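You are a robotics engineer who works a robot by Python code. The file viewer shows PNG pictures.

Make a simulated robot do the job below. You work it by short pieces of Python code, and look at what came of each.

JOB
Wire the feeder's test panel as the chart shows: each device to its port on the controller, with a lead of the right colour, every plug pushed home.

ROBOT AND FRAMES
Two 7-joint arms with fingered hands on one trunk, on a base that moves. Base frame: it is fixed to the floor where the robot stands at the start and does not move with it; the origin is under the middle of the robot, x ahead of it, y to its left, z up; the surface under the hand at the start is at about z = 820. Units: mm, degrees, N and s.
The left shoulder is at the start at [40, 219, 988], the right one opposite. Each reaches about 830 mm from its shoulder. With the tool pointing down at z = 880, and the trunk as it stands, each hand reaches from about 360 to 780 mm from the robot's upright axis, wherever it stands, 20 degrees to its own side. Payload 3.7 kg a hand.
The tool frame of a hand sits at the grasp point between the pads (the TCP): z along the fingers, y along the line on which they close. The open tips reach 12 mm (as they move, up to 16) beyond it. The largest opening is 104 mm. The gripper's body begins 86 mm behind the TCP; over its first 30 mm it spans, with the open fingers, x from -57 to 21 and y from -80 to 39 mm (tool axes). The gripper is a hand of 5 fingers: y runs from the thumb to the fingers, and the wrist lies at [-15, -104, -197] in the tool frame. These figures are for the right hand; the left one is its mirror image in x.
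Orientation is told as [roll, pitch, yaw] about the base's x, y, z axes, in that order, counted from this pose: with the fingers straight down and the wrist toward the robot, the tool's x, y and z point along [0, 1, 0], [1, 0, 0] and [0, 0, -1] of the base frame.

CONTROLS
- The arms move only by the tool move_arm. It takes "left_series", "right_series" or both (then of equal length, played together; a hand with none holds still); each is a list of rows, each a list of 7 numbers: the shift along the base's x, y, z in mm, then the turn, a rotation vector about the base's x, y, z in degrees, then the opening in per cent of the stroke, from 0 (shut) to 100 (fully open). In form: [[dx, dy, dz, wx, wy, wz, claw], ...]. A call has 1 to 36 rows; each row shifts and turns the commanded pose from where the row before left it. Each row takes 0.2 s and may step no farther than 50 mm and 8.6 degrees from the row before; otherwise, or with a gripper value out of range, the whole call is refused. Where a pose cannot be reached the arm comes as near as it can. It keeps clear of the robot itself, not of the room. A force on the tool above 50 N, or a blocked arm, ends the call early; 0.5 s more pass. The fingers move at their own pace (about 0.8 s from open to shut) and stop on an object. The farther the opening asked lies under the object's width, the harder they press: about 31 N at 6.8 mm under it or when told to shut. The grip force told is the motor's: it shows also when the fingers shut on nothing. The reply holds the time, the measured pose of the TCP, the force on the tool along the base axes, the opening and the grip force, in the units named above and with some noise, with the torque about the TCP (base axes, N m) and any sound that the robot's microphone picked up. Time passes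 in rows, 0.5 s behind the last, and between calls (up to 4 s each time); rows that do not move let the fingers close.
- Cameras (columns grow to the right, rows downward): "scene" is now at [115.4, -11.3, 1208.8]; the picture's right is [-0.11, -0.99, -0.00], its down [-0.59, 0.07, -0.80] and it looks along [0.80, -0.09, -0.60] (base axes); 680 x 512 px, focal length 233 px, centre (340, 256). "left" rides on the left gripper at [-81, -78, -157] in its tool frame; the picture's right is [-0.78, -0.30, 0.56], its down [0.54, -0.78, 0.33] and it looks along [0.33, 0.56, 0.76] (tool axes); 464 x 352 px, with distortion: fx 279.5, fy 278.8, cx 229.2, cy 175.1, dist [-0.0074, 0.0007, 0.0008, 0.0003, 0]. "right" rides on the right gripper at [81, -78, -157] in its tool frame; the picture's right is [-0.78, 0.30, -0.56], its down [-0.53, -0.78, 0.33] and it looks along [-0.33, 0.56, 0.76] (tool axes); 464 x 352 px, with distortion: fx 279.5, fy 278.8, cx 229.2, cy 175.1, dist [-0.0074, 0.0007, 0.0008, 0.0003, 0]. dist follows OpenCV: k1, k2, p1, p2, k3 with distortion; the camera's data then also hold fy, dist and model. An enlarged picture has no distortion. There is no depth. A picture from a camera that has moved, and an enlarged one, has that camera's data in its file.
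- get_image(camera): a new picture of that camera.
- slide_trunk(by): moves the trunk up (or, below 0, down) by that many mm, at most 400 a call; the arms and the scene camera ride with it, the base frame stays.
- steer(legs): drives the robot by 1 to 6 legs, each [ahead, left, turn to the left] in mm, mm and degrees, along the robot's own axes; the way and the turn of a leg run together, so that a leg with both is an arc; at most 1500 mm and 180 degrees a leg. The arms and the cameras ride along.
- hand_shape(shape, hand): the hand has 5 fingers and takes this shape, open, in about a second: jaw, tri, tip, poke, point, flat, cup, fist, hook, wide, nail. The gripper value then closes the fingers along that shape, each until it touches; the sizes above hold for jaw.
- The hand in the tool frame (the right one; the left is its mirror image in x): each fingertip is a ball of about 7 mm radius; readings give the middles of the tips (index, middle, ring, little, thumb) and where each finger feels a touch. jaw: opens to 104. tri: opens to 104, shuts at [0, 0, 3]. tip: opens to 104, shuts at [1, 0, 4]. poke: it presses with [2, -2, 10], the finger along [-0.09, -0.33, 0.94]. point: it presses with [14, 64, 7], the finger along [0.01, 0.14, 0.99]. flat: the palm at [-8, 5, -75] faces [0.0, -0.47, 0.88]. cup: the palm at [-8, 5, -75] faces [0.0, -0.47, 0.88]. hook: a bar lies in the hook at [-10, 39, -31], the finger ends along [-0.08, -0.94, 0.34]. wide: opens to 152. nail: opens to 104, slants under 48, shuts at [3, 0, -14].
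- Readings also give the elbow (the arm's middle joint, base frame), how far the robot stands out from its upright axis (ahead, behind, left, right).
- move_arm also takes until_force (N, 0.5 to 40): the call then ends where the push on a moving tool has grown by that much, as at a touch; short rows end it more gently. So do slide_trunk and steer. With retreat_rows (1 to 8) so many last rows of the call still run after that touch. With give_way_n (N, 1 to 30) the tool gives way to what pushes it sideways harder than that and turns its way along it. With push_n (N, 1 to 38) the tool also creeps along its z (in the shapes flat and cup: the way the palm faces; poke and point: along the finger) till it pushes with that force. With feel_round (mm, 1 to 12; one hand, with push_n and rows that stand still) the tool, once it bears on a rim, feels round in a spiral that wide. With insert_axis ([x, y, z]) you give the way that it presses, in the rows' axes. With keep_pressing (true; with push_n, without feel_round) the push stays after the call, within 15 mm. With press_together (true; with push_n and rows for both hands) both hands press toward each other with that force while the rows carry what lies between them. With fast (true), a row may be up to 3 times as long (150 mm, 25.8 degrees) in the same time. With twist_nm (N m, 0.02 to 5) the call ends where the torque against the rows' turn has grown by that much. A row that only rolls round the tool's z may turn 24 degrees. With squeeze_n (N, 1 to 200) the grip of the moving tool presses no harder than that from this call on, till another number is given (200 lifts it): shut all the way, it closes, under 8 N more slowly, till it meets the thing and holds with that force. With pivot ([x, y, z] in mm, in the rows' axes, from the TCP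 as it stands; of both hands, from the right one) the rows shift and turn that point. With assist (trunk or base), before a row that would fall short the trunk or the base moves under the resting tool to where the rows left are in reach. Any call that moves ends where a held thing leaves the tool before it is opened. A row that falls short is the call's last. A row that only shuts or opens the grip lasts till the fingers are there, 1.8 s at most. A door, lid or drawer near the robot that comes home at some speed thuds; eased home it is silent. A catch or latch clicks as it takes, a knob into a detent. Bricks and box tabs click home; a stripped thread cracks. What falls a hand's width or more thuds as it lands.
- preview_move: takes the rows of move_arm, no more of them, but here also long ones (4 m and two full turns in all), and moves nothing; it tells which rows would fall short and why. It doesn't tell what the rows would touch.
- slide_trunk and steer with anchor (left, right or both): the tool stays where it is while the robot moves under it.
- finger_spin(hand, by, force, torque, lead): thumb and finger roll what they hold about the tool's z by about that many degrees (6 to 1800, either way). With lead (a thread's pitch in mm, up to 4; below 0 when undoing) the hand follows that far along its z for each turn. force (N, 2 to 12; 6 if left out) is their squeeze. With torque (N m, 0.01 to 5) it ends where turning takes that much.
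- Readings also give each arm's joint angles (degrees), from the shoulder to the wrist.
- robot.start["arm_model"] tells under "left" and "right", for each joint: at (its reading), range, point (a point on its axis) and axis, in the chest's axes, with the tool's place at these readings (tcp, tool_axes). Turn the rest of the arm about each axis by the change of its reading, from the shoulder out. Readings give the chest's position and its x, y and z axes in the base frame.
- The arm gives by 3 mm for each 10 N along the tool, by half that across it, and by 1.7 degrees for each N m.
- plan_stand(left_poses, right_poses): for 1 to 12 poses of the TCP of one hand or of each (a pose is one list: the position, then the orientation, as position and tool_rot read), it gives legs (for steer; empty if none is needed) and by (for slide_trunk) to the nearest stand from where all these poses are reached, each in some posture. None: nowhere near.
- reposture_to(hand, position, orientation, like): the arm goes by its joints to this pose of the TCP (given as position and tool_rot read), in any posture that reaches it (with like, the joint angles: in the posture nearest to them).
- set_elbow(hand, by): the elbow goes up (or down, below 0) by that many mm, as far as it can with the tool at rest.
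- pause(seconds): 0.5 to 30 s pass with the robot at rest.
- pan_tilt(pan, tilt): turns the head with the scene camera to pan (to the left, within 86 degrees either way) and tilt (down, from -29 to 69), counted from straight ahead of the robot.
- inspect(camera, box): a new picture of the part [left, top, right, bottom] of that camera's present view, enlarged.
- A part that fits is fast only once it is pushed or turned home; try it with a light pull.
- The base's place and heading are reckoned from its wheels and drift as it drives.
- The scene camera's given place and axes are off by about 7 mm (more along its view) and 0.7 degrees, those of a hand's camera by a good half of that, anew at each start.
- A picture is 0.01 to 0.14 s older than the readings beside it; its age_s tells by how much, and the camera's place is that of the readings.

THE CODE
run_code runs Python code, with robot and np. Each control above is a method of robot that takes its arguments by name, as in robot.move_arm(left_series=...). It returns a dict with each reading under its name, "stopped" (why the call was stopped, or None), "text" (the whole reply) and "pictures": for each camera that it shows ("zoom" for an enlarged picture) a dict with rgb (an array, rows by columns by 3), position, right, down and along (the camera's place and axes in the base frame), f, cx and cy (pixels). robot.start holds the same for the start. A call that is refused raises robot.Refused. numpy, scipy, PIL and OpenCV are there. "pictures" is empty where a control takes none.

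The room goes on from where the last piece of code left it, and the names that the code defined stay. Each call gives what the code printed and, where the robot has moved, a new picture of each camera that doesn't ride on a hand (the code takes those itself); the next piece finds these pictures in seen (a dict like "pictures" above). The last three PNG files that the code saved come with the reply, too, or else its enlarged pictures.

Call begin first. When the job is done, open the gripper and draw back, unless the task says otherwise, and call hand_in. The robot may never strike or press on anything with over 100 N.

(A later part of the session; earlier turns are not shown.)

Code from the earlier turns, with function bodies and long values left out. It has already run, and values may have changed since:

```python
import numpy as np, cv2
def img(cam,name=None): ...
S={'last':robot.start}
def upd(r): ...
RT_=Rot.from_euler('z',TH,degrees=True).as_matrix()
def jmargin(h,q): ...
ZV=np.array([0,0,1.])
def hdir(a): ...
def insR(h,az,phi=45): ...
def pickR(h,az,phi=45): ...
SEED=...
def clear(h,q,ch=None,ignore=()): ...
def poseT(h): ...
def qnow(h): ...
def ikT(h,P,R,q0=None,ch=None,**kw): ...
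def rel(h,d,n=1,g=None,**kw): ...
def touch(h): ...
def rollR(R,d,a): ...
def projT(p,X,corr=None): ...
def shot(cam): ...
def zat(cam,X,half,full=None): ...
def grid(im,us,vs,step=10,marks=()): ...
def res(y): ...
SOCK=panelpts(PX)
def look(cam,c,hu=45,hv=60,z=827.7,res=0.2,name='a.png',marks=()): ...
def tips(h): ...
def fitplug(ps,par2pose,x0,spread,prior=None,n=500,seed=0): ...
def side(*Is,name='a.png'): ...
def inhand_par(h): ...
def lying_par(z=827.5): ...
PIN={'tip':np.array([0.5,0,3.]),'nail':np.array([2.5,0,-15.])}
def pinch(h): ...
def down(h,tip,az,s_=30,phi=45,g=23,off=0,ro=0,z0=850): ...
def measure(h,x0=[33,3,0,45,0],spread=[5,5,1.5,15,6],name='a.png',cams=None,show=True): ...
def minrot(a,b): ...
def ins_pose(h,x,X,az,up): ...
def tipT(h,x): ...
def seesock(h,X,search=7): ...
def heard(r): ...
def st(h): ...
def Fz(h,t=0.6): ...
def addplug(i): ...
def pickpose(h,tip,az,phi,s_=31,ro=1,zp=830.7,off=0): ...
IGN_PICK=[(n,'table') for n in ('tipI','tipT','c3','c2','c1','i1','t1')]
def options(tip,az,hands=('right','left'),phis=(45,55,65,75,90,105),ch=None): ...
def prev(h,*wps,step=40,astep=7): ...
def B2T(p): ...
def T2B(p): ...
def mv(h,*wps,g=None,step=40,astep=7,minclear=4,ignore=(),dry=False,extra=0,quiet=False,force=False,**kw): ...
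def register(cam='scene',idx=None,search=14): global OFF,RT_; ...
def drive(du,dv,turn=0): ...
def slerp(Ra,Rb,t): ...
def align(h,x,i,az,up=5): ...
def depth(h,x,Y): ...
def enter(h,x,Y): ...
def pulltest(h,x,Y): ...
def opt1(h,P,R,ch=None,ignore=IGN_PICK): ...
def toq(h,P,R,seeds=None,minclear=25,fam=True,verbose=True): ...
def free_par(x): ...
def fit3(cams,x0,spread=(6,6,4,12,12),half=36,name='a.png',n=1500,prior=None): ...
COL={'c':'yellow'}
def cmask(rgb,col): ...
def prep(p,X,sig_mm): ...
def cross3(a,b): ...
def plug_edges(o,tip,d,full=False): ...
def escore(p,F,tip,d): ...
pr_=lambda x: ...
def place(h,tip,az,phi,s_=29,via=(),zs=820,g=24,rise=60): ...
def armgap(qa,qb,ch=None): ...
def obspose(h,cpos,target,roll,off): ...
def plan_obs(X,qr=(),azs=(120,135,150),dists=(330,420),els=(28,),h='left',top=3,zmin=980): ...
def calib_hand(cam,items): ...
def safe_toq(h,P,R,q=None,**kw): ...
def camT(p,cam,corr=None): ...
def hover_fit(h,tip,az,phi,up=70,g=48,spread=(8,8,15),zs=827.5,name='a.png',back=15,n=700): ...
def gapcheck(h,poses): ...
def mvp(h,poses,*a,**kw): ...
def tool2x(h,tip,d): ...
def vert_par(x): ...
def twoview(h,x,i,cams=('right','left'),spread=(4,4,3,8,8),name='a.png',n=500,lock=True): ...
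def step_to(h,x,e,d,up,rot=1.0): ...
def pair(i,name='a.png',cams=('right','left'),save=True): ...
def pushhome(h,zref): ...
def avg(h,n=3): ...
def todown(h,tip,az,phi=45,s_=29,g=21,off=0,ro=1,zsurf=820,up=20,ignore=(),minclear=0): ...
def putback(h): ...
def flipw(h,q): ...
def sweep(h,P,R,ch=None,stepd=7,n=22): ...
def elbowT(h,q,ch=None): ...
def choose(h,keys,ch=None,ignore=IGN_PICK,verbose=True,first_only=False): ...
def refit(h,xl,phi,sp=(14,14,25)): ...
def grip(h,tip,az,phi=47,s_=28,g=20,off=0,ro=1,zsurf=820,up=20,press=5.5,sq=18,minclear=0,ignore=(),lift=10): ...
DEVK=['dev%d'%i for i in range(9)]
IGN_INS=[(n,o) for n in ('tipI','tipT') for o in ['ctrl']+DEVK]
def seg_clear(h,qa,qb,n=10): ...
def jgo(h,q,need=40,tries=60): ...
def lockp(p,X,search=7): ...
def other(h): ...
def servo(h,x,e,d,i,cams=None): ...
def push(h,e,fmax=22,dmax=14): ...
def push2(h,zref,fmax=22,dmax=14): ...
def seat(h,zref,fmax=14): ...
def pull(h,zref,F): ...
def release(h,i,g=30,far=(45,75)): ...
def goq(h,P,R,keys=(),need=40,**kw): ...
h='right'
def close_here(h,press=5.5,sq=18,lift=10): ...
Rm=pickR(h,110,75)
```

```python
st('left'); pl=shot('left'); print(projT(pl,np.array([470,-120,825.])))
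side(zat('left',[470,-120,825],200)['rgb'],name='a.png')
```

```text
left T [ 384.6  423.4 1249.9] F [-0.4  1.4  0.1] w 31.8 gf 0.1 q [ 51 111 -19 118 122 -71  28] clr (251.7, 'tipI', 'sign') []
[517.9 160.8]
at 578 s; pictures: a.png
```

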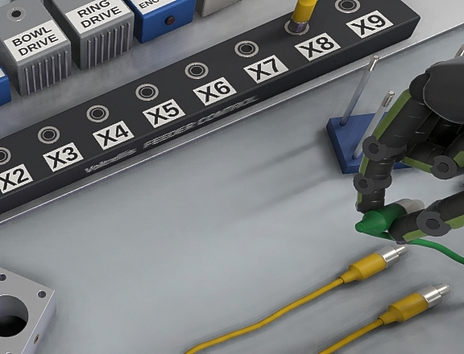

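```python
def viewfrom(h,cpos,target,rolls=(-120,-90,-60,-30,0,30,60,90,120),offs=(10,25),go=True):
    out=[]; oth=qnow(other(h))
    for roll in rolls:
        for off in offs:
            P,R=obspose(h,np.array(cpos,float),np.array(target,float),roll,off)
            for q0 in (qnow(h),SEED[h][0],SEED[h][2]):
                q,e=ikT(h,P,R,q0,center=0.3,iters=35)
                if e<1 and jmargin(h,q)>6:
                    out.append((min(seg_clear(h,q,q,2),80)+min(jmargin(h,q),25)-0.15*np.abs(q-qnow(h)).max()+(10 if q[5]<0 else 0),q)); break
    out.sort(key=lambda t:-t[0]); print('view',round(out[0][0]),np.round(out[0][1]))
    if go: jgo(h,out[0][1])
viewfrom('left',[620,250,1330],[470,-100,820])
side(zat('left',[480,-100,825],190)['rgb'],name='a.png')
```

```text
view 105 [ 83.  43. -61.  87. 112. -88.  91.]
left T [ 537.2  169.6 1174.2] F [ 0.4 -0.2  0.3] w 31.8 gf 0.0 q [ 83  44 -60  87 112 -89  92] clr (192.0, 'fore', 'sign') []
at 581 s; pictures: scene, a.png
```

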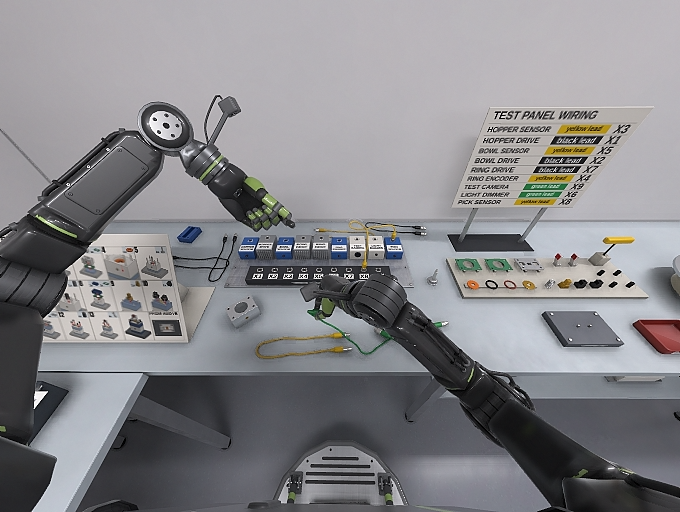

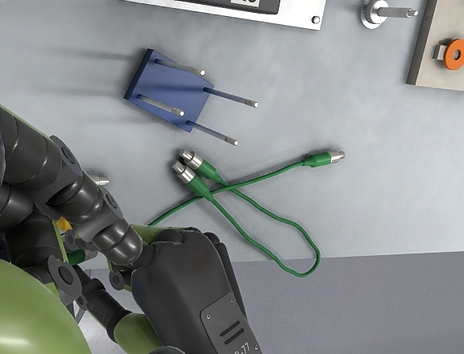

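```python
goq('left',[480,430,1270],pickR('left',-90,70))
R=pickR(h,100,85); P=np.array([545,150,834.])
mv(h,([530,140,900],R),(P+[0,0,14],R),step=20,ignore=IGN_PICK)
rel(h,[0,0,-20],n=10,until_force=2); rel(h,[0,0,0],g=24); rel(h,[0,0,90],n=3)
goq('right',[560,-330,1080],pickR('right',70,55))
p,im,us,vs=look('scene',[480,-50],hu=130,hv=260,z=827,name=None,res=0.55); grid(im,us,vs,step=20).save('a.png')
```

```text
left T [ 480.9  430.4 1269.2] F [1.  0.2 0.3] w 31.8 gf 0.1 q [122  80 -82 101 104 -85  33] clr (206.8, 'tipI', 'sign') []
sim err 0.0 jm 25 dj 5 (55.0, 'edge', 'post0') [ 38   3 -59  87   9 -77  53]
right T [545.8 148.7 850.9] F [-0.1 -0.7 -0.3] w 9.3 gf 18.1 q [ 40   4 -62  88  11 -77  55] clr (21.0, 'tipT', 'table') []
via [ 64  15 -45  98  49 -74  37] 84
right T [ 560.  -329.9 1080.4] F [ 0.3 -0.3 -0.6] w 26.2 gf 0.0 q [ 16  66   6 103  75 -67  42] clr (222.1, 'tipI', 'spindle') []
at 595 s; pictures: scene, a.png
```

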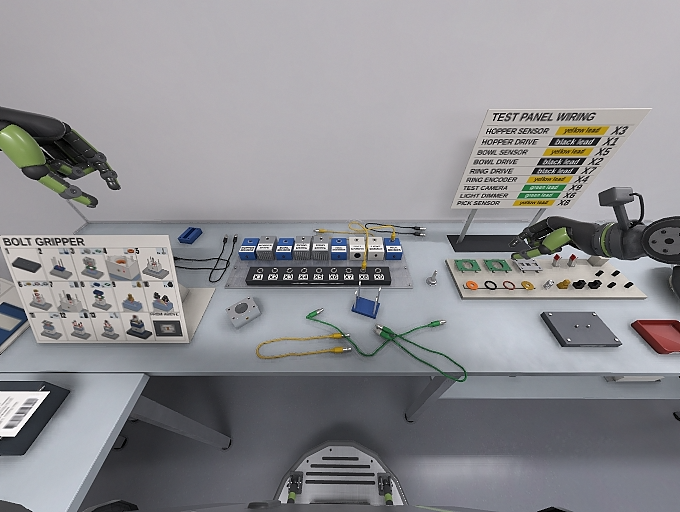

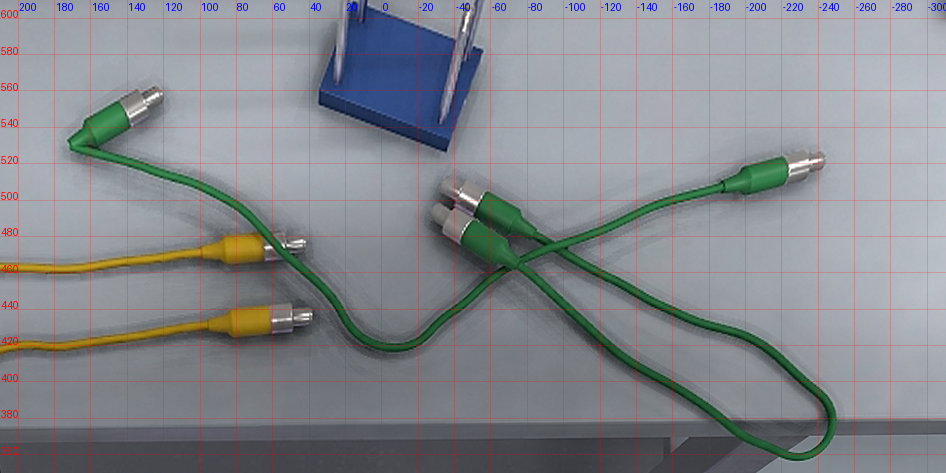

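```python
h='left'; COL['c']='green'
P,R=pickpose(h,[560,122],-58,55)
Rup=rollR(pickR(h,-80,60),hdir(-80),45)
keys=[(P,R),(np.array([520,230,1000.]),R),(np.array([500,260,1150.]),slerp(R,Rup,.5)),(np.array([520,220,1360.]),Rup)]
q=choose(h,[(P+[0,0,140],R)]+keys); jgo(h,q)
xl,sc,ov=hover_fit(h,[560,122],-58,55)
```

```text
Traceback (most recent call last):
  File "code111", line 6, in <module>
    q=choose(h,[(P+[0,0,140],R)]+keys); jgo(h,q)
                                        ~~~^^^^^
  File "code86", line 14, in jgo
    endc=seg_clear(h,q,q,2); need=min(need,endc-3,seg_clear(h,q0,q0,2)-3)
  File "code86", line 5, in seg_clear
    q=qa+(qb-qa)*t; c=clear(h,q,ch)[0]; g_=armgap(*((q,oth) if h=='left' else (oth,q)),ch)[0]-10
                                           ~~~~~~^^^^^^^^^^^^^^^^^^^^^^^^^^^^^^^^^^^^^^^^^
  File "code66", line 5, in armgap
    D=np.linalg.norm(A[:,None]-B[None],axis=2)-ra[:,None]-rb[None]; i,j=np.unravel_index(np.argmin(D),D.shape); return round(float(D[i,j])),na[i],nb[j]
                                                                                                                       ~~~~~^^^^^^^^^^^^^^^
ValueError: cannot convert float NaN to integer
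at 595 s; pictures: none, as the robot has not moved
```

```python
for k in [(P+[0,0,140],R)]+keys: print(k[0],opt1(h,*k))
```

```text
[542.5 150.1 972.9] [(20, [19, 11, -26, 124, 0, -90, 74], (111.8, 'tipT', 'post0'))]
[542.5 150.1 832.9] [(36, [13, 23, -41, 108, -4, -64, 93], (32.9, 'c4', 'table'))]
[ 520.  230. 1000.] [(11, [16, 25, -16, 133, 16, -92, 74], (127.7, 'upper', 'side'))]
[ 500.  260. 1150.] []
[ 520.  220. 1360.] [(11, [78, 46, -29, 133, 43, -87, 69], (235.3, 'upper', 'sign'))]
at 595 s; pictures: none, as the robot has not moved
```

```python
keys=[(P,R),(np.array([530,240,1000.]),R),(np.array([570,240,1150.]),slerp(R,Rup,.5)),(np.array([570,220,1360.]),Rup)]
q=choose(h,[(P+[0,0,140],R)]+keys); jgo(h,q)
xl,sc,ov=hover_fit(h,[560,122],-58,55)
if sc>0.5: w=grip(h,xl[:2],xl[2],phi=55,s_=26,g=22)
side(ov,zat('scene',poseT(h)[0],70)['rgb'])
```

```text
choose 84 [ 46  38 -61 124  17 -85 112] -> [ 85  51 -45 125  41 -73  72] jm,j6,cl,dj (11, 65, 115, 9)
choose 84 [ 57  42 -74 124  20 -81 122] -> [ 96  56 -58 125  43 -67  79] jm,j6,cl,dj (11, 65, 115, 8)
left T [542.6 150.4 972.1] F [ 0.2  0.1 -0.5] w 31.8 gf 0.0 q [ 43  37 -58 125  16 -85 110] clr (113.2, 'tipT', 'post0') []
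lying [558.3 124.2 -59.7] 0.59
down err [-0.2  0.5  0.3] [[4.8, 18.8, 10.6], None, None, None, None] True F [ 0.3 -1.   1.6]
w 5.2 4.6 lifted w 4.4 gf 8.4 tips [[-1.2, 9.8, 5.5], [1.3, -14.2, 2.1]] touch [[-0.5, 4.6, 4.7], [0.7, -9.0, 4.2]]
at 609 s; pictures: scene, a.png
```

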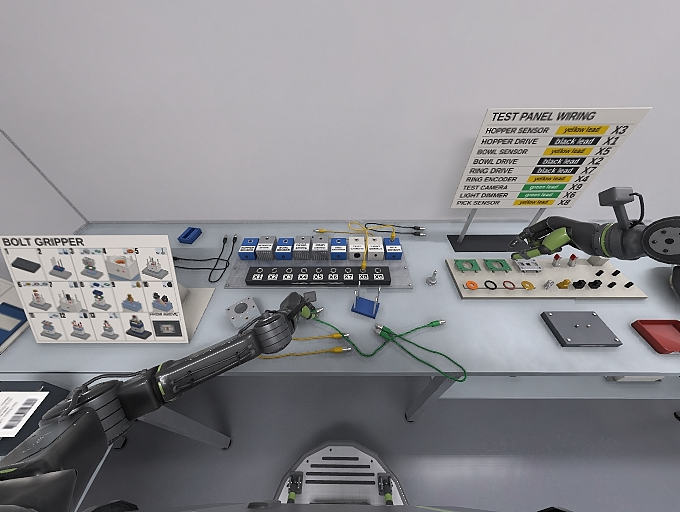

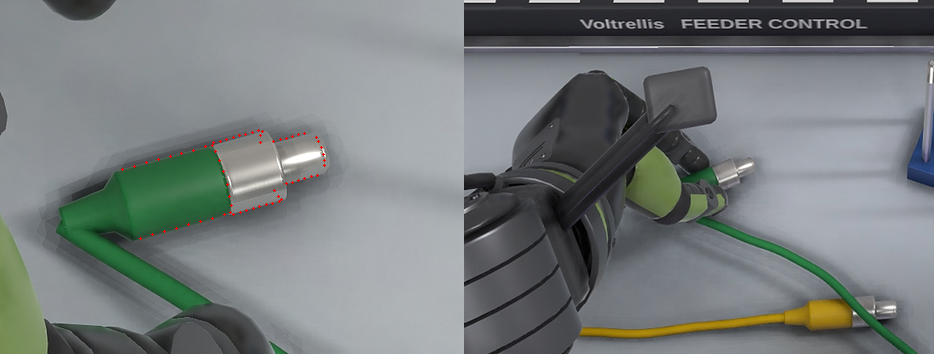

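```python
mv('left',([520,160,900],None),quiet=True)
h='right'; R=pickR(h,57,62); pin=np.array([483,-57,830.7]); P=pin-R@PIN['tip']
q=choose(h,[(P+[0,-20,130],R),(P,R)]); jgo(h,q)
mv(h,(P+[-18,-10,70],R),g=55,extra=2)
p,im,us,vs=look('right',[485,-55],hu=40,hv=55,name='a.png')
print(clear(h,ikT(h,P,R)[0],ignore=IGN_PICK))
```

```text
choose 81 [ 30  45 -48 137  15 -93 103] -> [ 19  40 -57 121  -4 -75 109] jm,j6,cl,dj (7, 75, 130, 7)
choose 81 [ 41  50 -61 137  18 -90 113] -> [ 30  44 -71 121  -2 -75 119] jm,j6,cl,dj (7, 75, 130, 8)
right T [482.3 -79.1 963.2] F [-1.1 -0.3 -0.6] w 26.2 gf 0.0 q [ 28  44 -46 137  14 -93 102] clr (64.3, 'tipI', 'post2') []
sim err 0.0 jm 9 dj 6 (54.4, 'tipI', 'post2') [ 20  43 -52 133   3 -86 105]
right T [463.2 -70.  902.5] F [-0.  -0.7  0.1] w 56.0 gf 0.2 q [ 20  44 -52 134   3 -86 106] clr (58.9, 'tipI', 'post2') []
(21.7, 'tipI', 'fixbase')
at 614 s; pictures: scene, a.png
```

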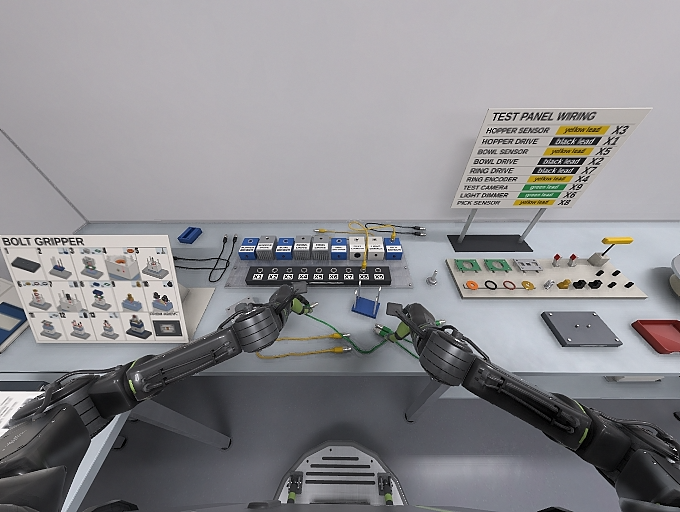

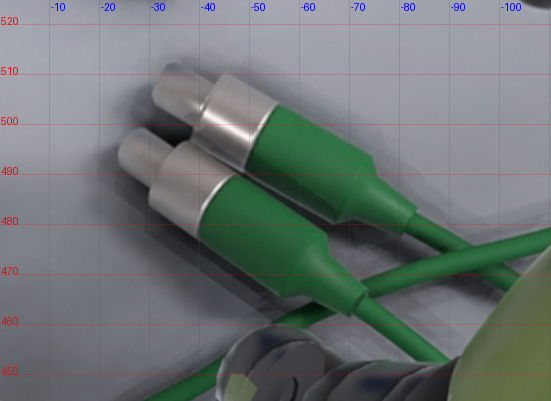

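```python
pin=np.array([491,-46.5,830.7]); P=pin-R@PIN['tip']
mv(h,(P+[0,0,50],R),(P+[0,0,14],R),g=38,extra=2,quiet=True,ignore=IGN_PICK)
r=rel(h,[0,0,-20],n=10,until_force=2.5); print(poseT(h)[0]-P,touch(h))
r=rel(h,[0,0,0],g=0,n=6,squeeze_n=5,push_n=3,insert_axis=[0,0,-1]); print(avg(h,1))
Rl=poseT('left')[1]
mv('left',([515,200,980],None),([520,240,1060],None),step=15,until_force=5,squeeze_n=16)
side(zat('scene',[480,-80,830],170)['rgb'],img('right')['rgb']); print(avg(h,1))
```

```text
[ 0.6  2.8 -1. ] [[-5.4, 28.5, 10.5], None, None, None, None]
w 26.5 gf 5.0 tips [[-0.4, 18.0, 4.9], [0.2, -21.4, 3.0]] touch [[-0.7, 14.8, 5.1], [-2.0, -18.2, 5.9]]
sim err 0.0 jm 10 dj 3 (84.1, 'tipI', 'table') [ 48  56 -45 134  39 -84 105]
STOPPED stopped in row 12 (left hand): the held thing left the tool; the commanded pose is now the measured one
left T [ 519.6  239.5 1058. ] F [0.6 0.5 0.1] w 0.0 gf 4.1 q [ 48  56 -45 135  39 -84 105] clr (178.4, 'edge', 'sign') ['heard: thud']
w 26.1 gf 3.2 tips [[0.6, 17.4, 4.1], [0.4, -20.7, 2.6]] touch [[-0.4, 12.4, 3.5], [-1.5, -17.5, 6.6]]
at 630 s; pictures: scene, a.png
```

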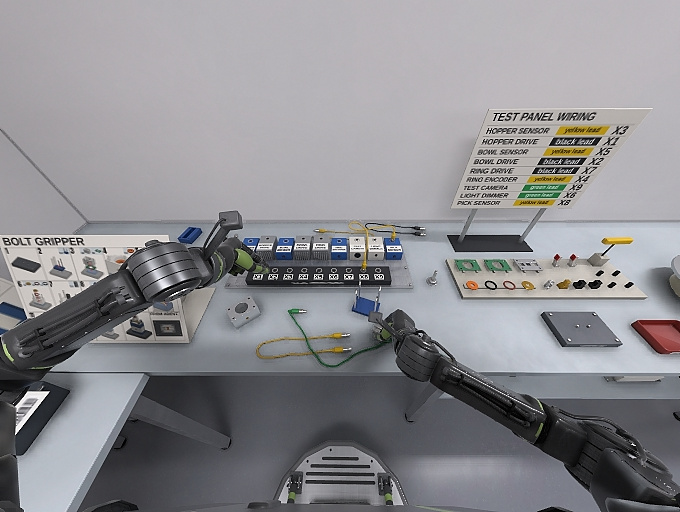

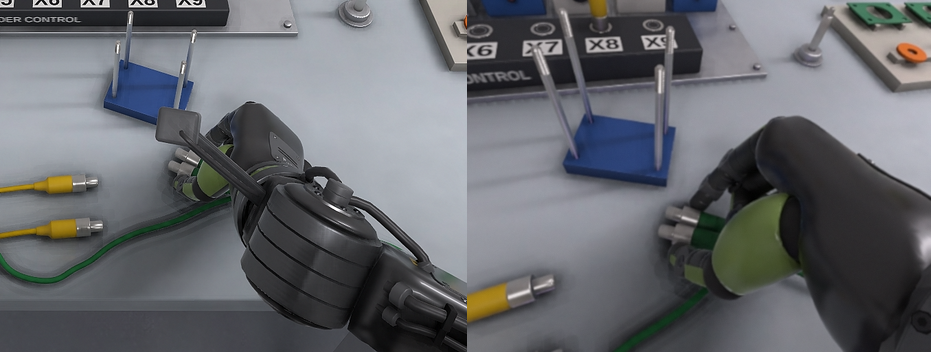

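```python
viewfrom('left',[640,60,1150],[460,-90,825])
side(zat('left',[465,-85,825],80)['rgb'],img('left')['rgb'],name='a.png')
```

```text
view 71 [ 77.  15. -78.  60.  98. -88.  57.]
left T [546.6  74.4 980.7] F [-0.1 -0.3 -0.8] w 0.0 gf 15.7 q [ 76  15 -74  62  95 -90  58] clr (49.4, 'tipI', 'post0') []
at 633 s; pictures: scene, a.png
```

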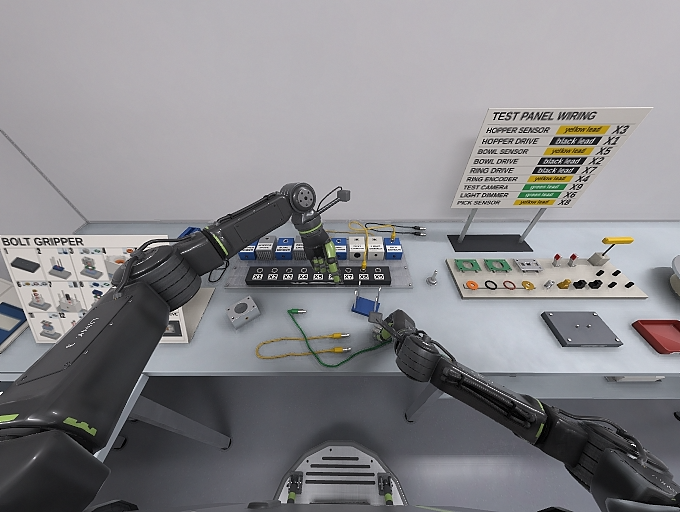

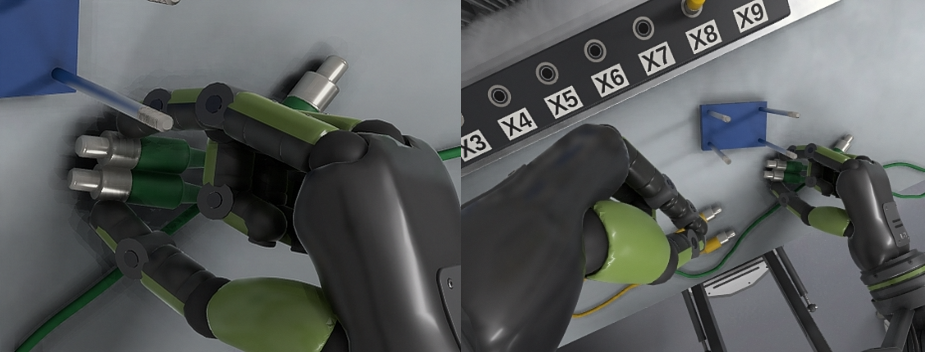

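```python
h='right'; P,R=poseT(h)
rel(h,[0,0,0],n=2,squeeze_n=8)
mv(h,(P+[0,-4,12],None),(P+[5,-25,28],None),step=8,extra=1,ignore=IGN_PICK,quiet=True); print(avg(h,1)); a_=zat('left',[475,-100,835],80)['rgb']
mv(h,(P+[15,-90,35],None),step=12,extra=1,quiet=True); print(avg(h,1)); b_=zat('left',[480,-130,835],110)['rgb']
side(a_,b_,img('right')['rgb'])
```

```text
STOPPED stopped in row 3 (right hand): the held thing left the tool; the commanded pose is now the measured one
w 16.1 gf 5.3 tips [[1.3, 12.7, 3.9], [1.1, -13.7, 1.8]] touch [[-2.9, 12.0, 10.4], [-1.5, -10.2, 6.6]]
w 0.2 gf 8.3 tips [[2.0, 3.9, 4.5], [-1.1, -5.0, 2.8]] touch None
at 641 s; pictures: scene, a.png
```

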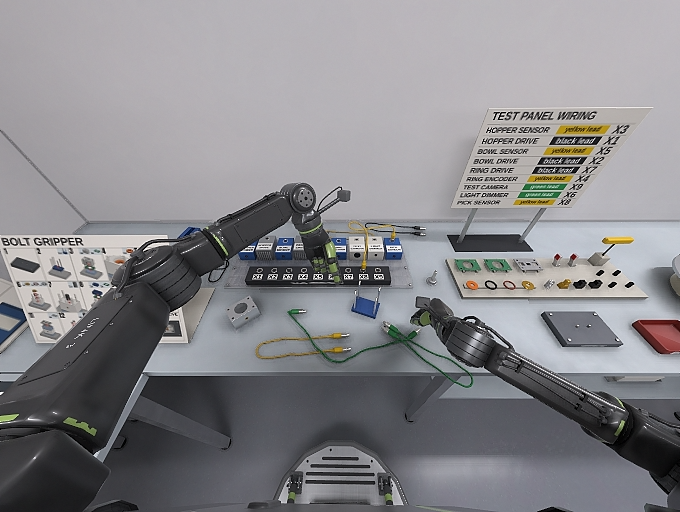

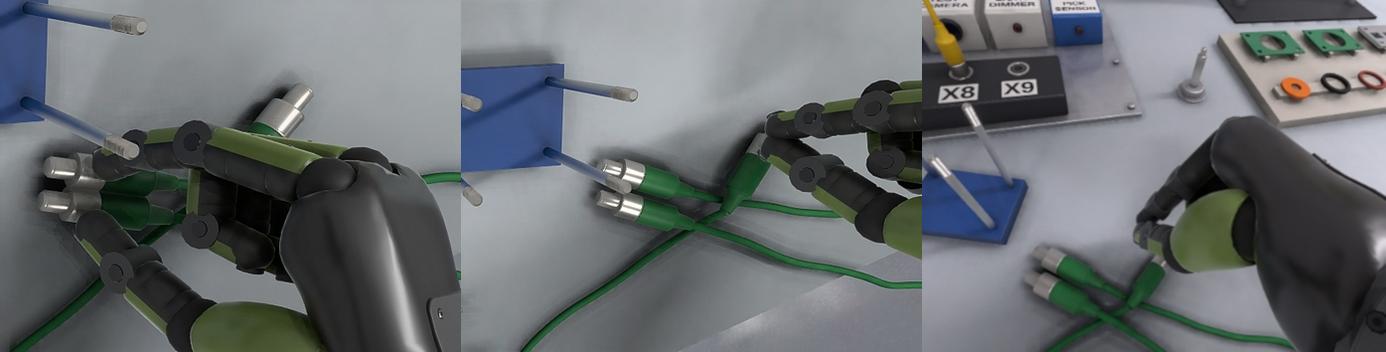

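```python
P,R=poseT(h); mv(h,(P+[30,-40,70],None),g=30,quiet=True)
p,im,us,vs=look('left',[480,-100],hu=55,hv=75,z=827,name='a.png',res=0.22)
```

```text
at 642 s; pictures: scene, a.png
```

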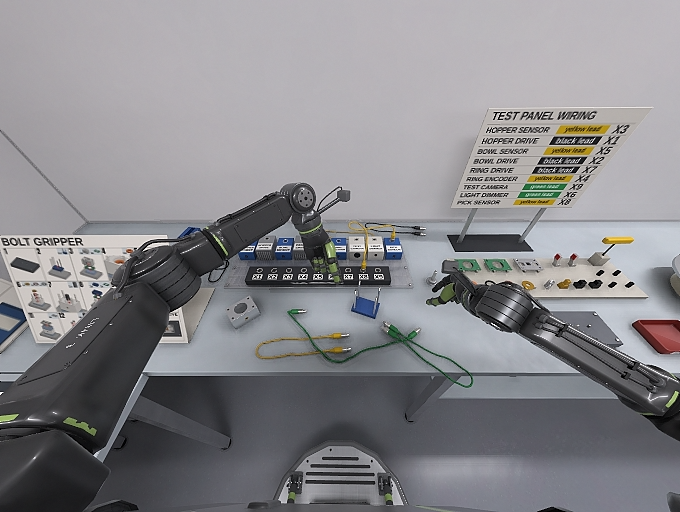

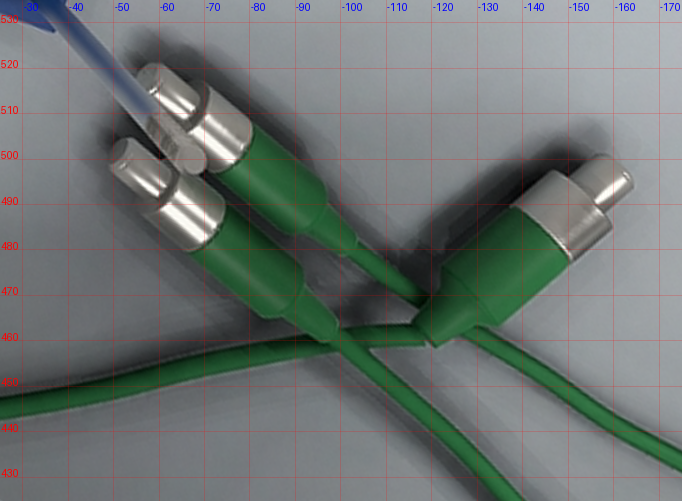

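```python
goq('left',[520,300,1150],pickR('left',-90,60))
h='right'; az=47; R=rollR(pickR(h,az,65),hdir(az),12)
mv(h,([470,-110,900],R),g=40,extra=2,quiet=True)
p,im,us,vs=look('right',[480,-90],hu=40,hv=50,z=826,name='a.png',res=0.22); print(tips(h))
```

```text
left T [ 519.4  300.3 1149.9] F [0.1 0.  0. ] w 0.0 gf 16.0 q [ 58  68 -34 118  84 -72  53] clr (145.6, 'c3', 'sign') []
(array([ 0.3, 27.5,  3.6]), array([  0. , -27.7,   2.5]))
at 648 s; pictures: scene, a.png
```

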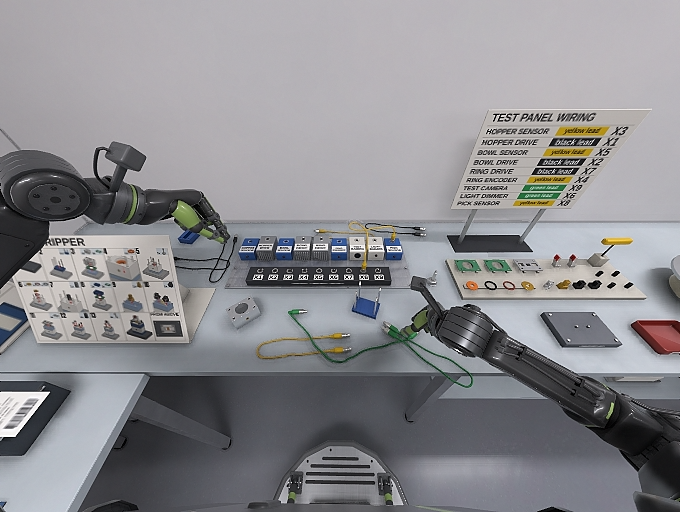

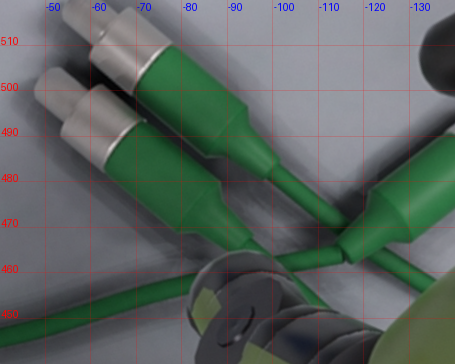

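```python
it=np.array([0.3,27.8,3.6]); a=hdir(47)
P1=np.array([473,-98.5,829.5])-R@it
mv(h,(P1+[0,0,45],R),(P1+[0,0,16],R),quiet=True,extra=2,ignore=IGN_PICK)
e=P1-poseT(h)[0]; r=rel(h,[e[0],e[1],-20],n=10,until_force=2); print(poseT(h)[0]-P1,touch(h)); rel(h,[0,0,0.7])
r=rel(h,a*40,n=10,until_force=6); print(poseT(h)[0]-P1,touch(h),r['stopped'])
rel(h,[0,0,60],n=3); mv(h,([470,-100,900],pickR(h,47,55)),g=50,extra=2,quiet=True)
p,im,us,vs=look('right',[490,-80],hu=50,hv=60,z=827,name='a.png',res=0.22)
```

```text
[1.6 1.4 0.3] [[-3.9, 29.7, 10.1], None, None, None, None]
[28.  32.1  2. ] None None
at 656 s; pictures: scene, a.png
```

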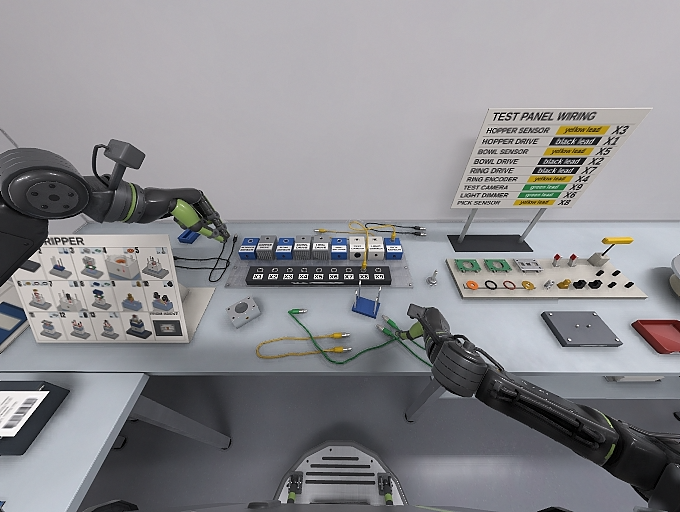

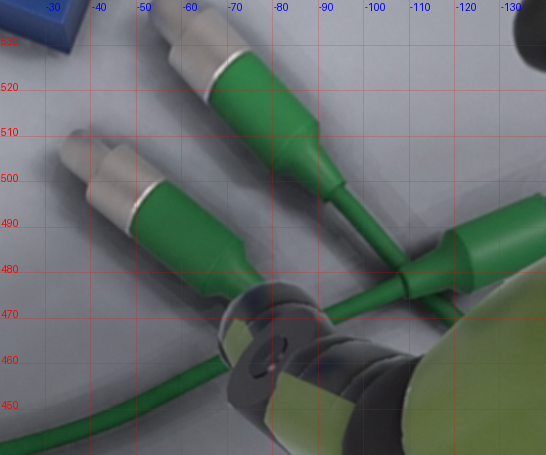

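```python
xl,sc=fitplug([p],lying_par(),[508,-34,50],[4,4,8]); print(xl,sc)
def plan_insert(h,i,phi,azs=(-20,-10,0,10,20,30),s_=30):
    out=[]
    for az in azs:
        R=insR(h,az,phi); P=SOCK[i]+ZV*(s_-12)
        o=[]
        for q0 in [qnow(h)]+SEED[h][:3]:
            q,e=ikT(h,P,R,q0,center=0.3)
            if e<1: o.append((jmargin(h,q),q,clear(h,q,ignore=IGN_INS+[(n,k) for n in ('i1','t1') for k in ['ctrl']+DEVK])))
        if o:
            m,q,c=max(o,key=lambda t:min(t[0],25)+min(t[2][0],25)); print('az',az,round(m),np.round(q).astype(int),c); out.append((az,q,c))
    return out
pi_=plan_insert('right',8,58)
ob=plan_obs(SOCK[8],[pi_[3][1],qnow('right')],azs=(115,125,135),dists=(380,450),els=(27,))
```

```text
[508.  -35.9  50.6] 0.6481494675580082
az -20 58 [ 57  35 -86  85  -5 -31  11] (-2.8, 'palm2', 'post3')
az -10 54 [ 62  38 -93  83  -6 -17  14] (2.2, 'i1', 'plug7')
az 0 49 [ 66  39 -98  78 -23  -3  30] (7.6, 'i1', 'plug7')
az 10 61 [ 56  38 -79  72 -49  17  42] (13.6, 'i1', 'plug7')
az 20 56 [ 48  33 -58  63 -60  39  36] (16.0, 'tipI', 'plug7')
az 30 48 [ 49  26 -47  50 -65  58  26] (17.1, 'tipI', 'plug7')
196 (135, 380, 27, 30, 25) [627.2 128.1 955.9] [ 42  41 -60  97  40 -12  17] ((82.1, 'tipT', 'ctrl'), 146) 992
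195 (135, 380, 27, 60, 25) [629.7 104.3 992.5] [ 56  42 -71  99  56 -13 -17] ((100.9, 'tipI', 'post1'), 134) 1200
194 (125, 450, 27, -30, 8) [551.8 148.3 936.8] [ 19  37 -30  95 101 -33   1] ((77.4, 'palm2', 'alu'), 176) 1200
at 656 s; pictures: none, as the robot has not moved
```

```python
jgo('left',ob[0][8])
h='right'; xl,sc,ov=hover_fit(h,xl[:2],xl[2],56)
w=grip(h,xl[:2],xl[2],phi=56,off=-1)
rel(h,[0,0,30],n=3); x,o=measure(h,[31,4,0,58,0],name=None); side(ov,o[0])
```

```text
left T [626.9 128.2 955.2] F [ 0.9 -0.2 -0.5] w 0.0 gf 15.7 q [ 41  41 -58  98  42 -13  16] clr (86.0, 'tipT', 'ctrl') []
lying [506.7 -36.6  50.8] 0.63
down err [ 0.4  0.7 -0.6] None True F [ 0.   0.7 -0.3]
w 10.3 9.7 lifted w 8.4 gf 7.6 tips [[0.8, 12.1, 4.5], [1.3, -12.1, 2.6]] touch [[1.7, 8.2, 3.8], [0.9, -6.3, 3.9]]
inhand [30.3  1.9 -0.  63.1 -0.6] 0.4 w 8.4 gf 8.0
at 670 s; pictures: scene, a.png
```

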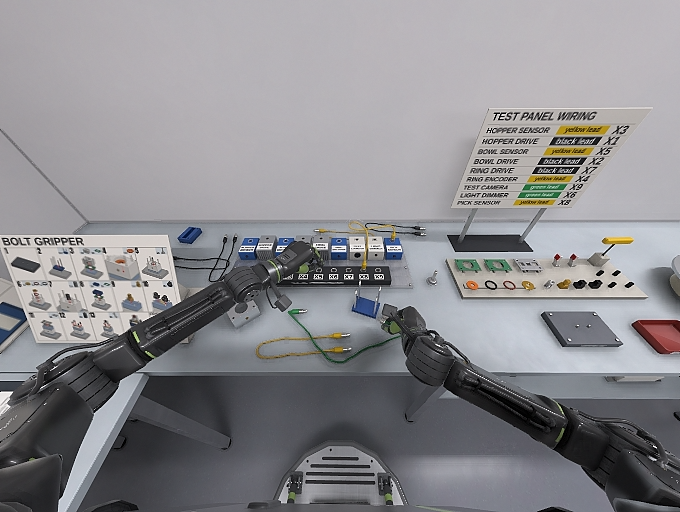

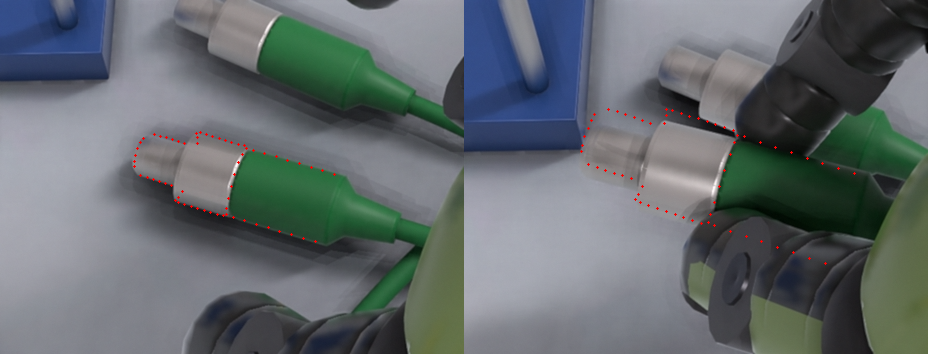

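```python
x=np.array([30.3,4,-1,58,-3]); X=SOCK[8]; az=18; P,R=ins_pose(h,x,X,az,25); Pc,Rc=poseT(h)
wp=[([510,-130,930],None),([620,-140,965],slerp(Rc,R,0.6)),(P+[0,-20,30],R),(P,R)]
mv(h,*wp,step=22,astep=5,extra=3)
SHIFT={}; x,e,d,ov=twoview(h,x,8,spread=(5,5,4,12,12),n=1200); side(zat('scene',[560,-120,850],220)['rgb'],name='b.png')
```

```text
sim err 0.0 jm 14 dj 4 (16.6, 'tipI', 'plug7') [ 64  40 -85  69 -30  28  27]
right T [691.4 -58.9 910.5] F [0.3 0.2 0. ] w 8.5 gf 7.7 q [ 63  41 -84  71 -32  28  28] clr (16.4, 'tipI', 'plug7') []
[('right', 0.68, [0.6, -1.0, -0.7]), ('left', 0.66, [-1.2, -2.0, 1.1])] 
  tip-sock [ 1.8  1.  26.2] tilt [1.5 3.5] sc 0.34 x [27.9  3.8 -0.8 55.7 -0.1]
at 679 s; pictures: scene, a.png, b.png
```

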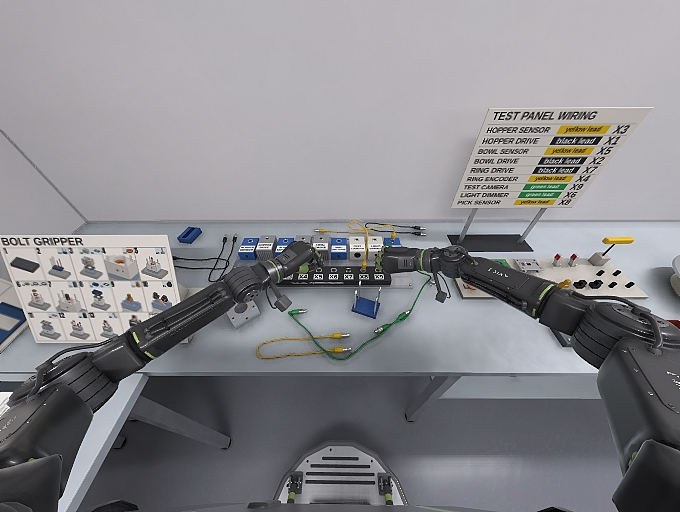

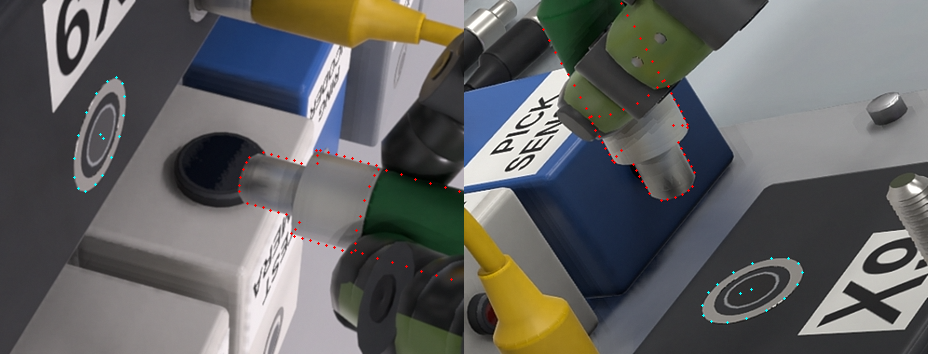

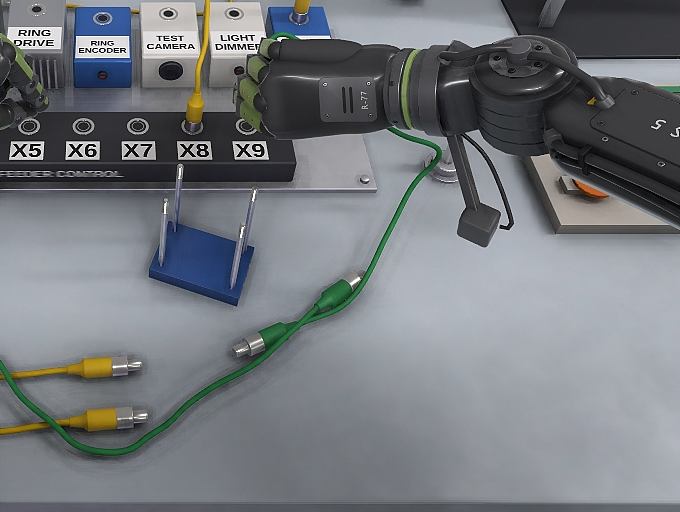

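```python
def insert(h,x,e,d,i,cams=None):
    cams=cams or (h,other(h))
    x,e,d=servo(h,x,e,d,i,cams)
    if np.linalg.norm(e[:2])>1.2: print('NOT ALIGNED'); return False,x,None
    snap,zref=push(h,e)
    if snap:
        F=seat(h,zref); pull(h,zref,F)
    pair(i,name='b.png',cams=cams)
    return snap,x,zref
snap,x,zref=insert(h,x,e,d,8)
```

```text
[('right', 0.65, [0.9, -1.2, -0.5]), ('left', 0.61, [-1.1, -2.0, 1.2])] 
  tip-sock [ 0.3 -1.8  6. ] tilt [ 0.6 -0.4] sc 0.27 x [28.3  2.7 -1.3 55.3 -0.7]
[('right', 0.47, [1.0, -0.9, 0.5]), ('left', 0.43, [-1.1, -1.9, 1.1])] 
  tip-sock [-1.4  1.8  1.9] tilt [-1.2  1.6] sc 0.31 x [30.1  2.7  0.3 55.9  1.5]
[('right', 0.51, [0.2, -0.3, -0.3]), ('left', 0.48, [-1.1, -1.9, 1.1])] 
  tip-sock [0.3 0.  2.4] tilt [-0.8  1. ] sc 0.25 x [30.7  3.8 -0.8 56.2  1.7]
  enter depth 6.0 [] w 8.0
  push depth 5.9 F [0.4 0.8 3.6] [] w 8.4 18.1 
  push depth 7.3 F [ 0.4 -0.5  4.7] [] w 8.8 17.4 
  push depth 7.6 F [-0.1  0.3  5. ] [] w 9.3 17.7 
  push depth 10.1 F [-0.4 -1.1  9.3] [] w 9.3 18.2 
  push depth 9.6 F [-1.  -0.3 11.1] [] w 9.4 18.0 
  push depth 13.9 F [-0.9 -0.5  8.9] ['heard: snap'] w 9.4 18.0 
  seat depth 14.3 F [-1.8 -1.4 11. ] w 9.6
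  pull depth 10.0 F [ 1.5  0.7 -3. ] []
at 695 s; pictures: scene, a.png, b.png
```

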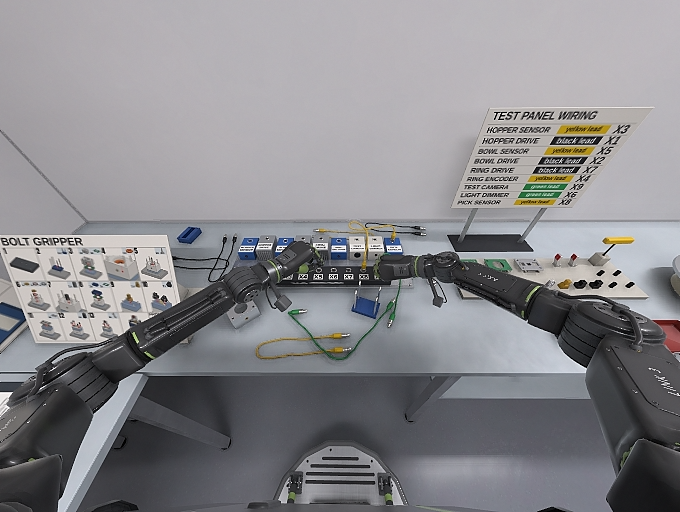

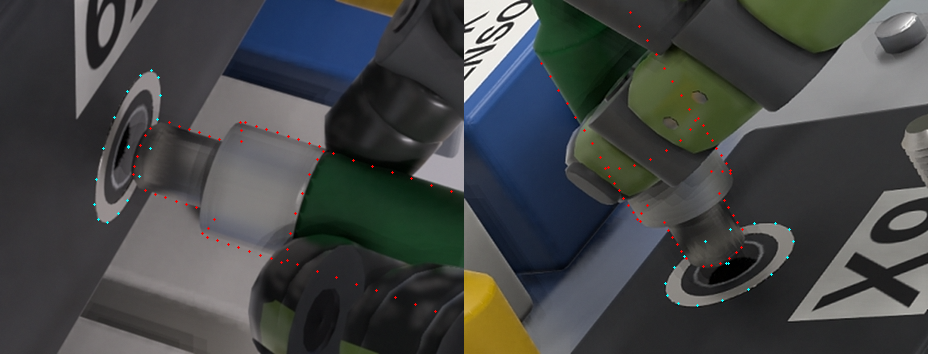

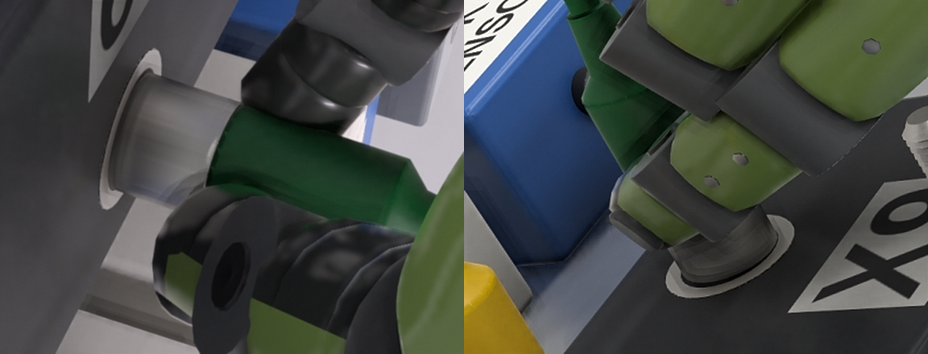

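```python
def seat(h,zref,fmax=14,dmax=16):
    F=Fz(h,0.5)
    for k in range(10):
        if F[2]>fmax or zref-poseT(h)[0][2]>dmax: break
        dz=float(np.clip((fmax+1-F[2])/2.2,1.5,5))
        r=upd(robot.move_arm(**{h+'_series':[[0,0,-dz/2,0,0,0,0]]*2+[[0]*7]*2})); F=RT_.T@np.array(r[h+'_wrist_force'])
    print('  seat depth %.1f'%(zref-poseT(h)[0][2]),'F',F,'w',S['last'][h+'_grip_width']); return F
def unload(h,F):
    rel(h,[0,0,float(np.clip((F[2]-3)/1.8,0,7))],n=2)
def insert(h,x,e,d,i,cams=None):
    cams=cams or (h,other(h))
    x,e,d=servo(h,x,e,d,i,cams)
    if np.linalg.norm(e[:2])>1.2: print('NOT ALIGNED'); return False,x,None
    snap,zref=push(h,e)
    if snap:
        pull(h,zref,Fz(h,0.5)); F=seat(h,zref); unload(h,F)
    pair(i,name='b.png',cams=cams)
    return snap,x,zref
F=seat(h,zref); unload(h,F); release(h,8)
P=poseT(h)[0]; mv(h,(P+[-50,-10,60],None),step=20,until_force=6,quiet=True)
side(zat('left',SOCK[8]+[0,25,15],45)['rgb'],zat('left',[620,-120,850],170)['rgb'])
```

```text
seat depth 15.8 F [-1.6 -1.6 15.3] w 8.9
right T [650.1 -73.6 943.1] F [-0.2 -1.   0.6] w 31.6 gf 0.1 q [ 74  50 -96  88 -38  21  42] clr (34.7, 'i2', 'post3') []
at 710 s; pictures: scene, a.png
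```

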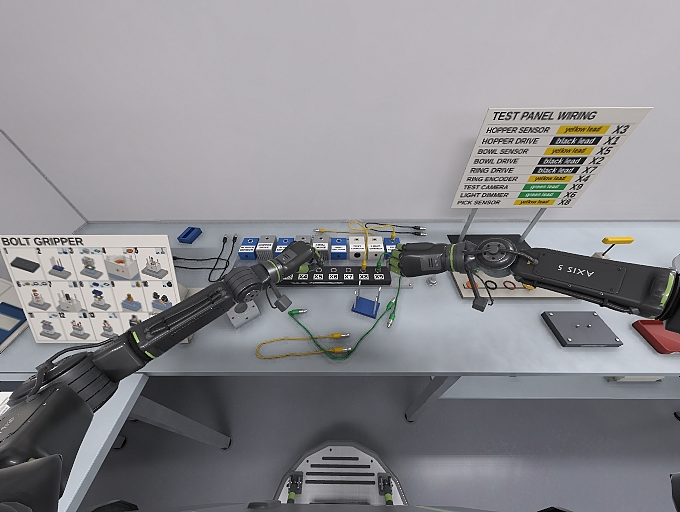

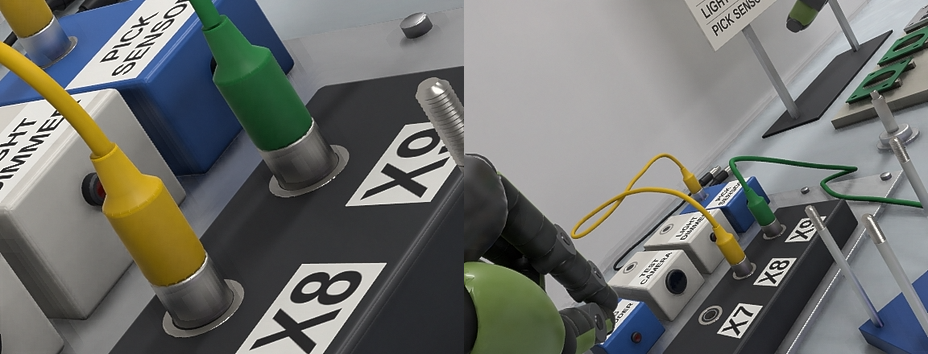

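```python
goq('right',[560,-330,1080],pickR('right',70,55)); goq('left',[480,400,1220],pickR('left',-90,65))
p,im,us,vs=look('scene',[560,-20],hu=185,hv=260,z=827,name=None,res=0.6); grid(im,us,vs,step=20).save('a.png')
```

```text
right T [ 559.7 -330.2 1079.9] F [-0.5  0.5 -0.4] w 31.6 gf 0.0 q [ 16  65   7 103  75 -68  43] clr (222.1, 'tipI', 'spindle') []
via [ 71  73 -62 113  59 -42  22] 93
left T [ 479.3  399.6 1219. ] F [ 0.6 -0.5  0.1] w 0.0 gf 16.2 q [ 71  81 -35 109 100 -82  38] clr (175.0, 'tipI', 'sign') []
at 718 s; pictures: scene, a.png
```

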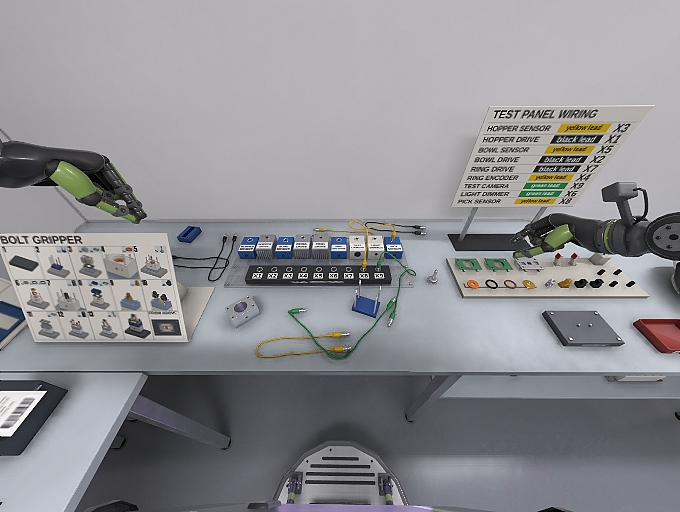

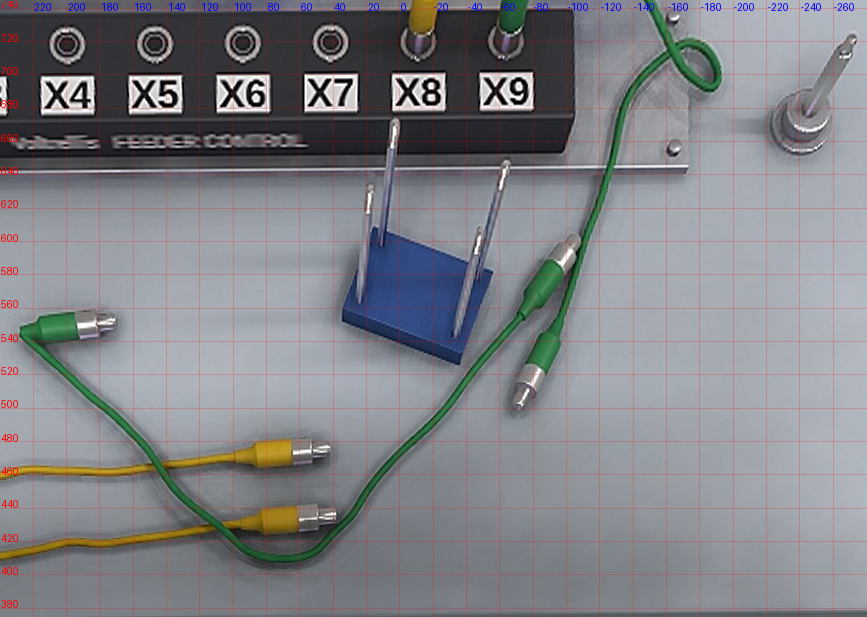

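```python
drive(175,5); register()
h='right'; P,R=pickpose(h,[498,-69],152,55,s_=28); print(opt1(h,P,R))
pi_=plan_insert('right',15,56,azs=(-25,-15,-5,5,15))
```

```text
clear [(146.7, 'tipI', 'sign'), (72.5, 'i2', 'chart')]
None [] chest [ 236.5   72.2 1227.5]
register n 15 shift [-1.3 -1.6] rot -0.09 res 0.12
[(39, [22, 56, -49, 105, 101, -61, -28], (-0.2, 'i2', 'post3'))]
az -25 47 [ 41  24 -63  93  -3 -49 -10] (-0.8, 'cam', 'post1')
az -15 50 [ 40  27 -60  93   9 -38 -24] (16.6, 'cam', 'post1')
az -5 53 [ 41  31 -60  91  27 -29 -43] (20.7, 'cam', 'plug8')
az 5 56 [ 46  34 -65  88  56 -22 -69] (15.4, 'cam', 'plug8')
az 15 54 [  42   31  -53   82   84  -32 -107] (27.6, 'i2', 'dev6')
at 722 s; pictures: scene, 1354_zoom.png, 1355_zoom.png, 1356_zoom.png
```

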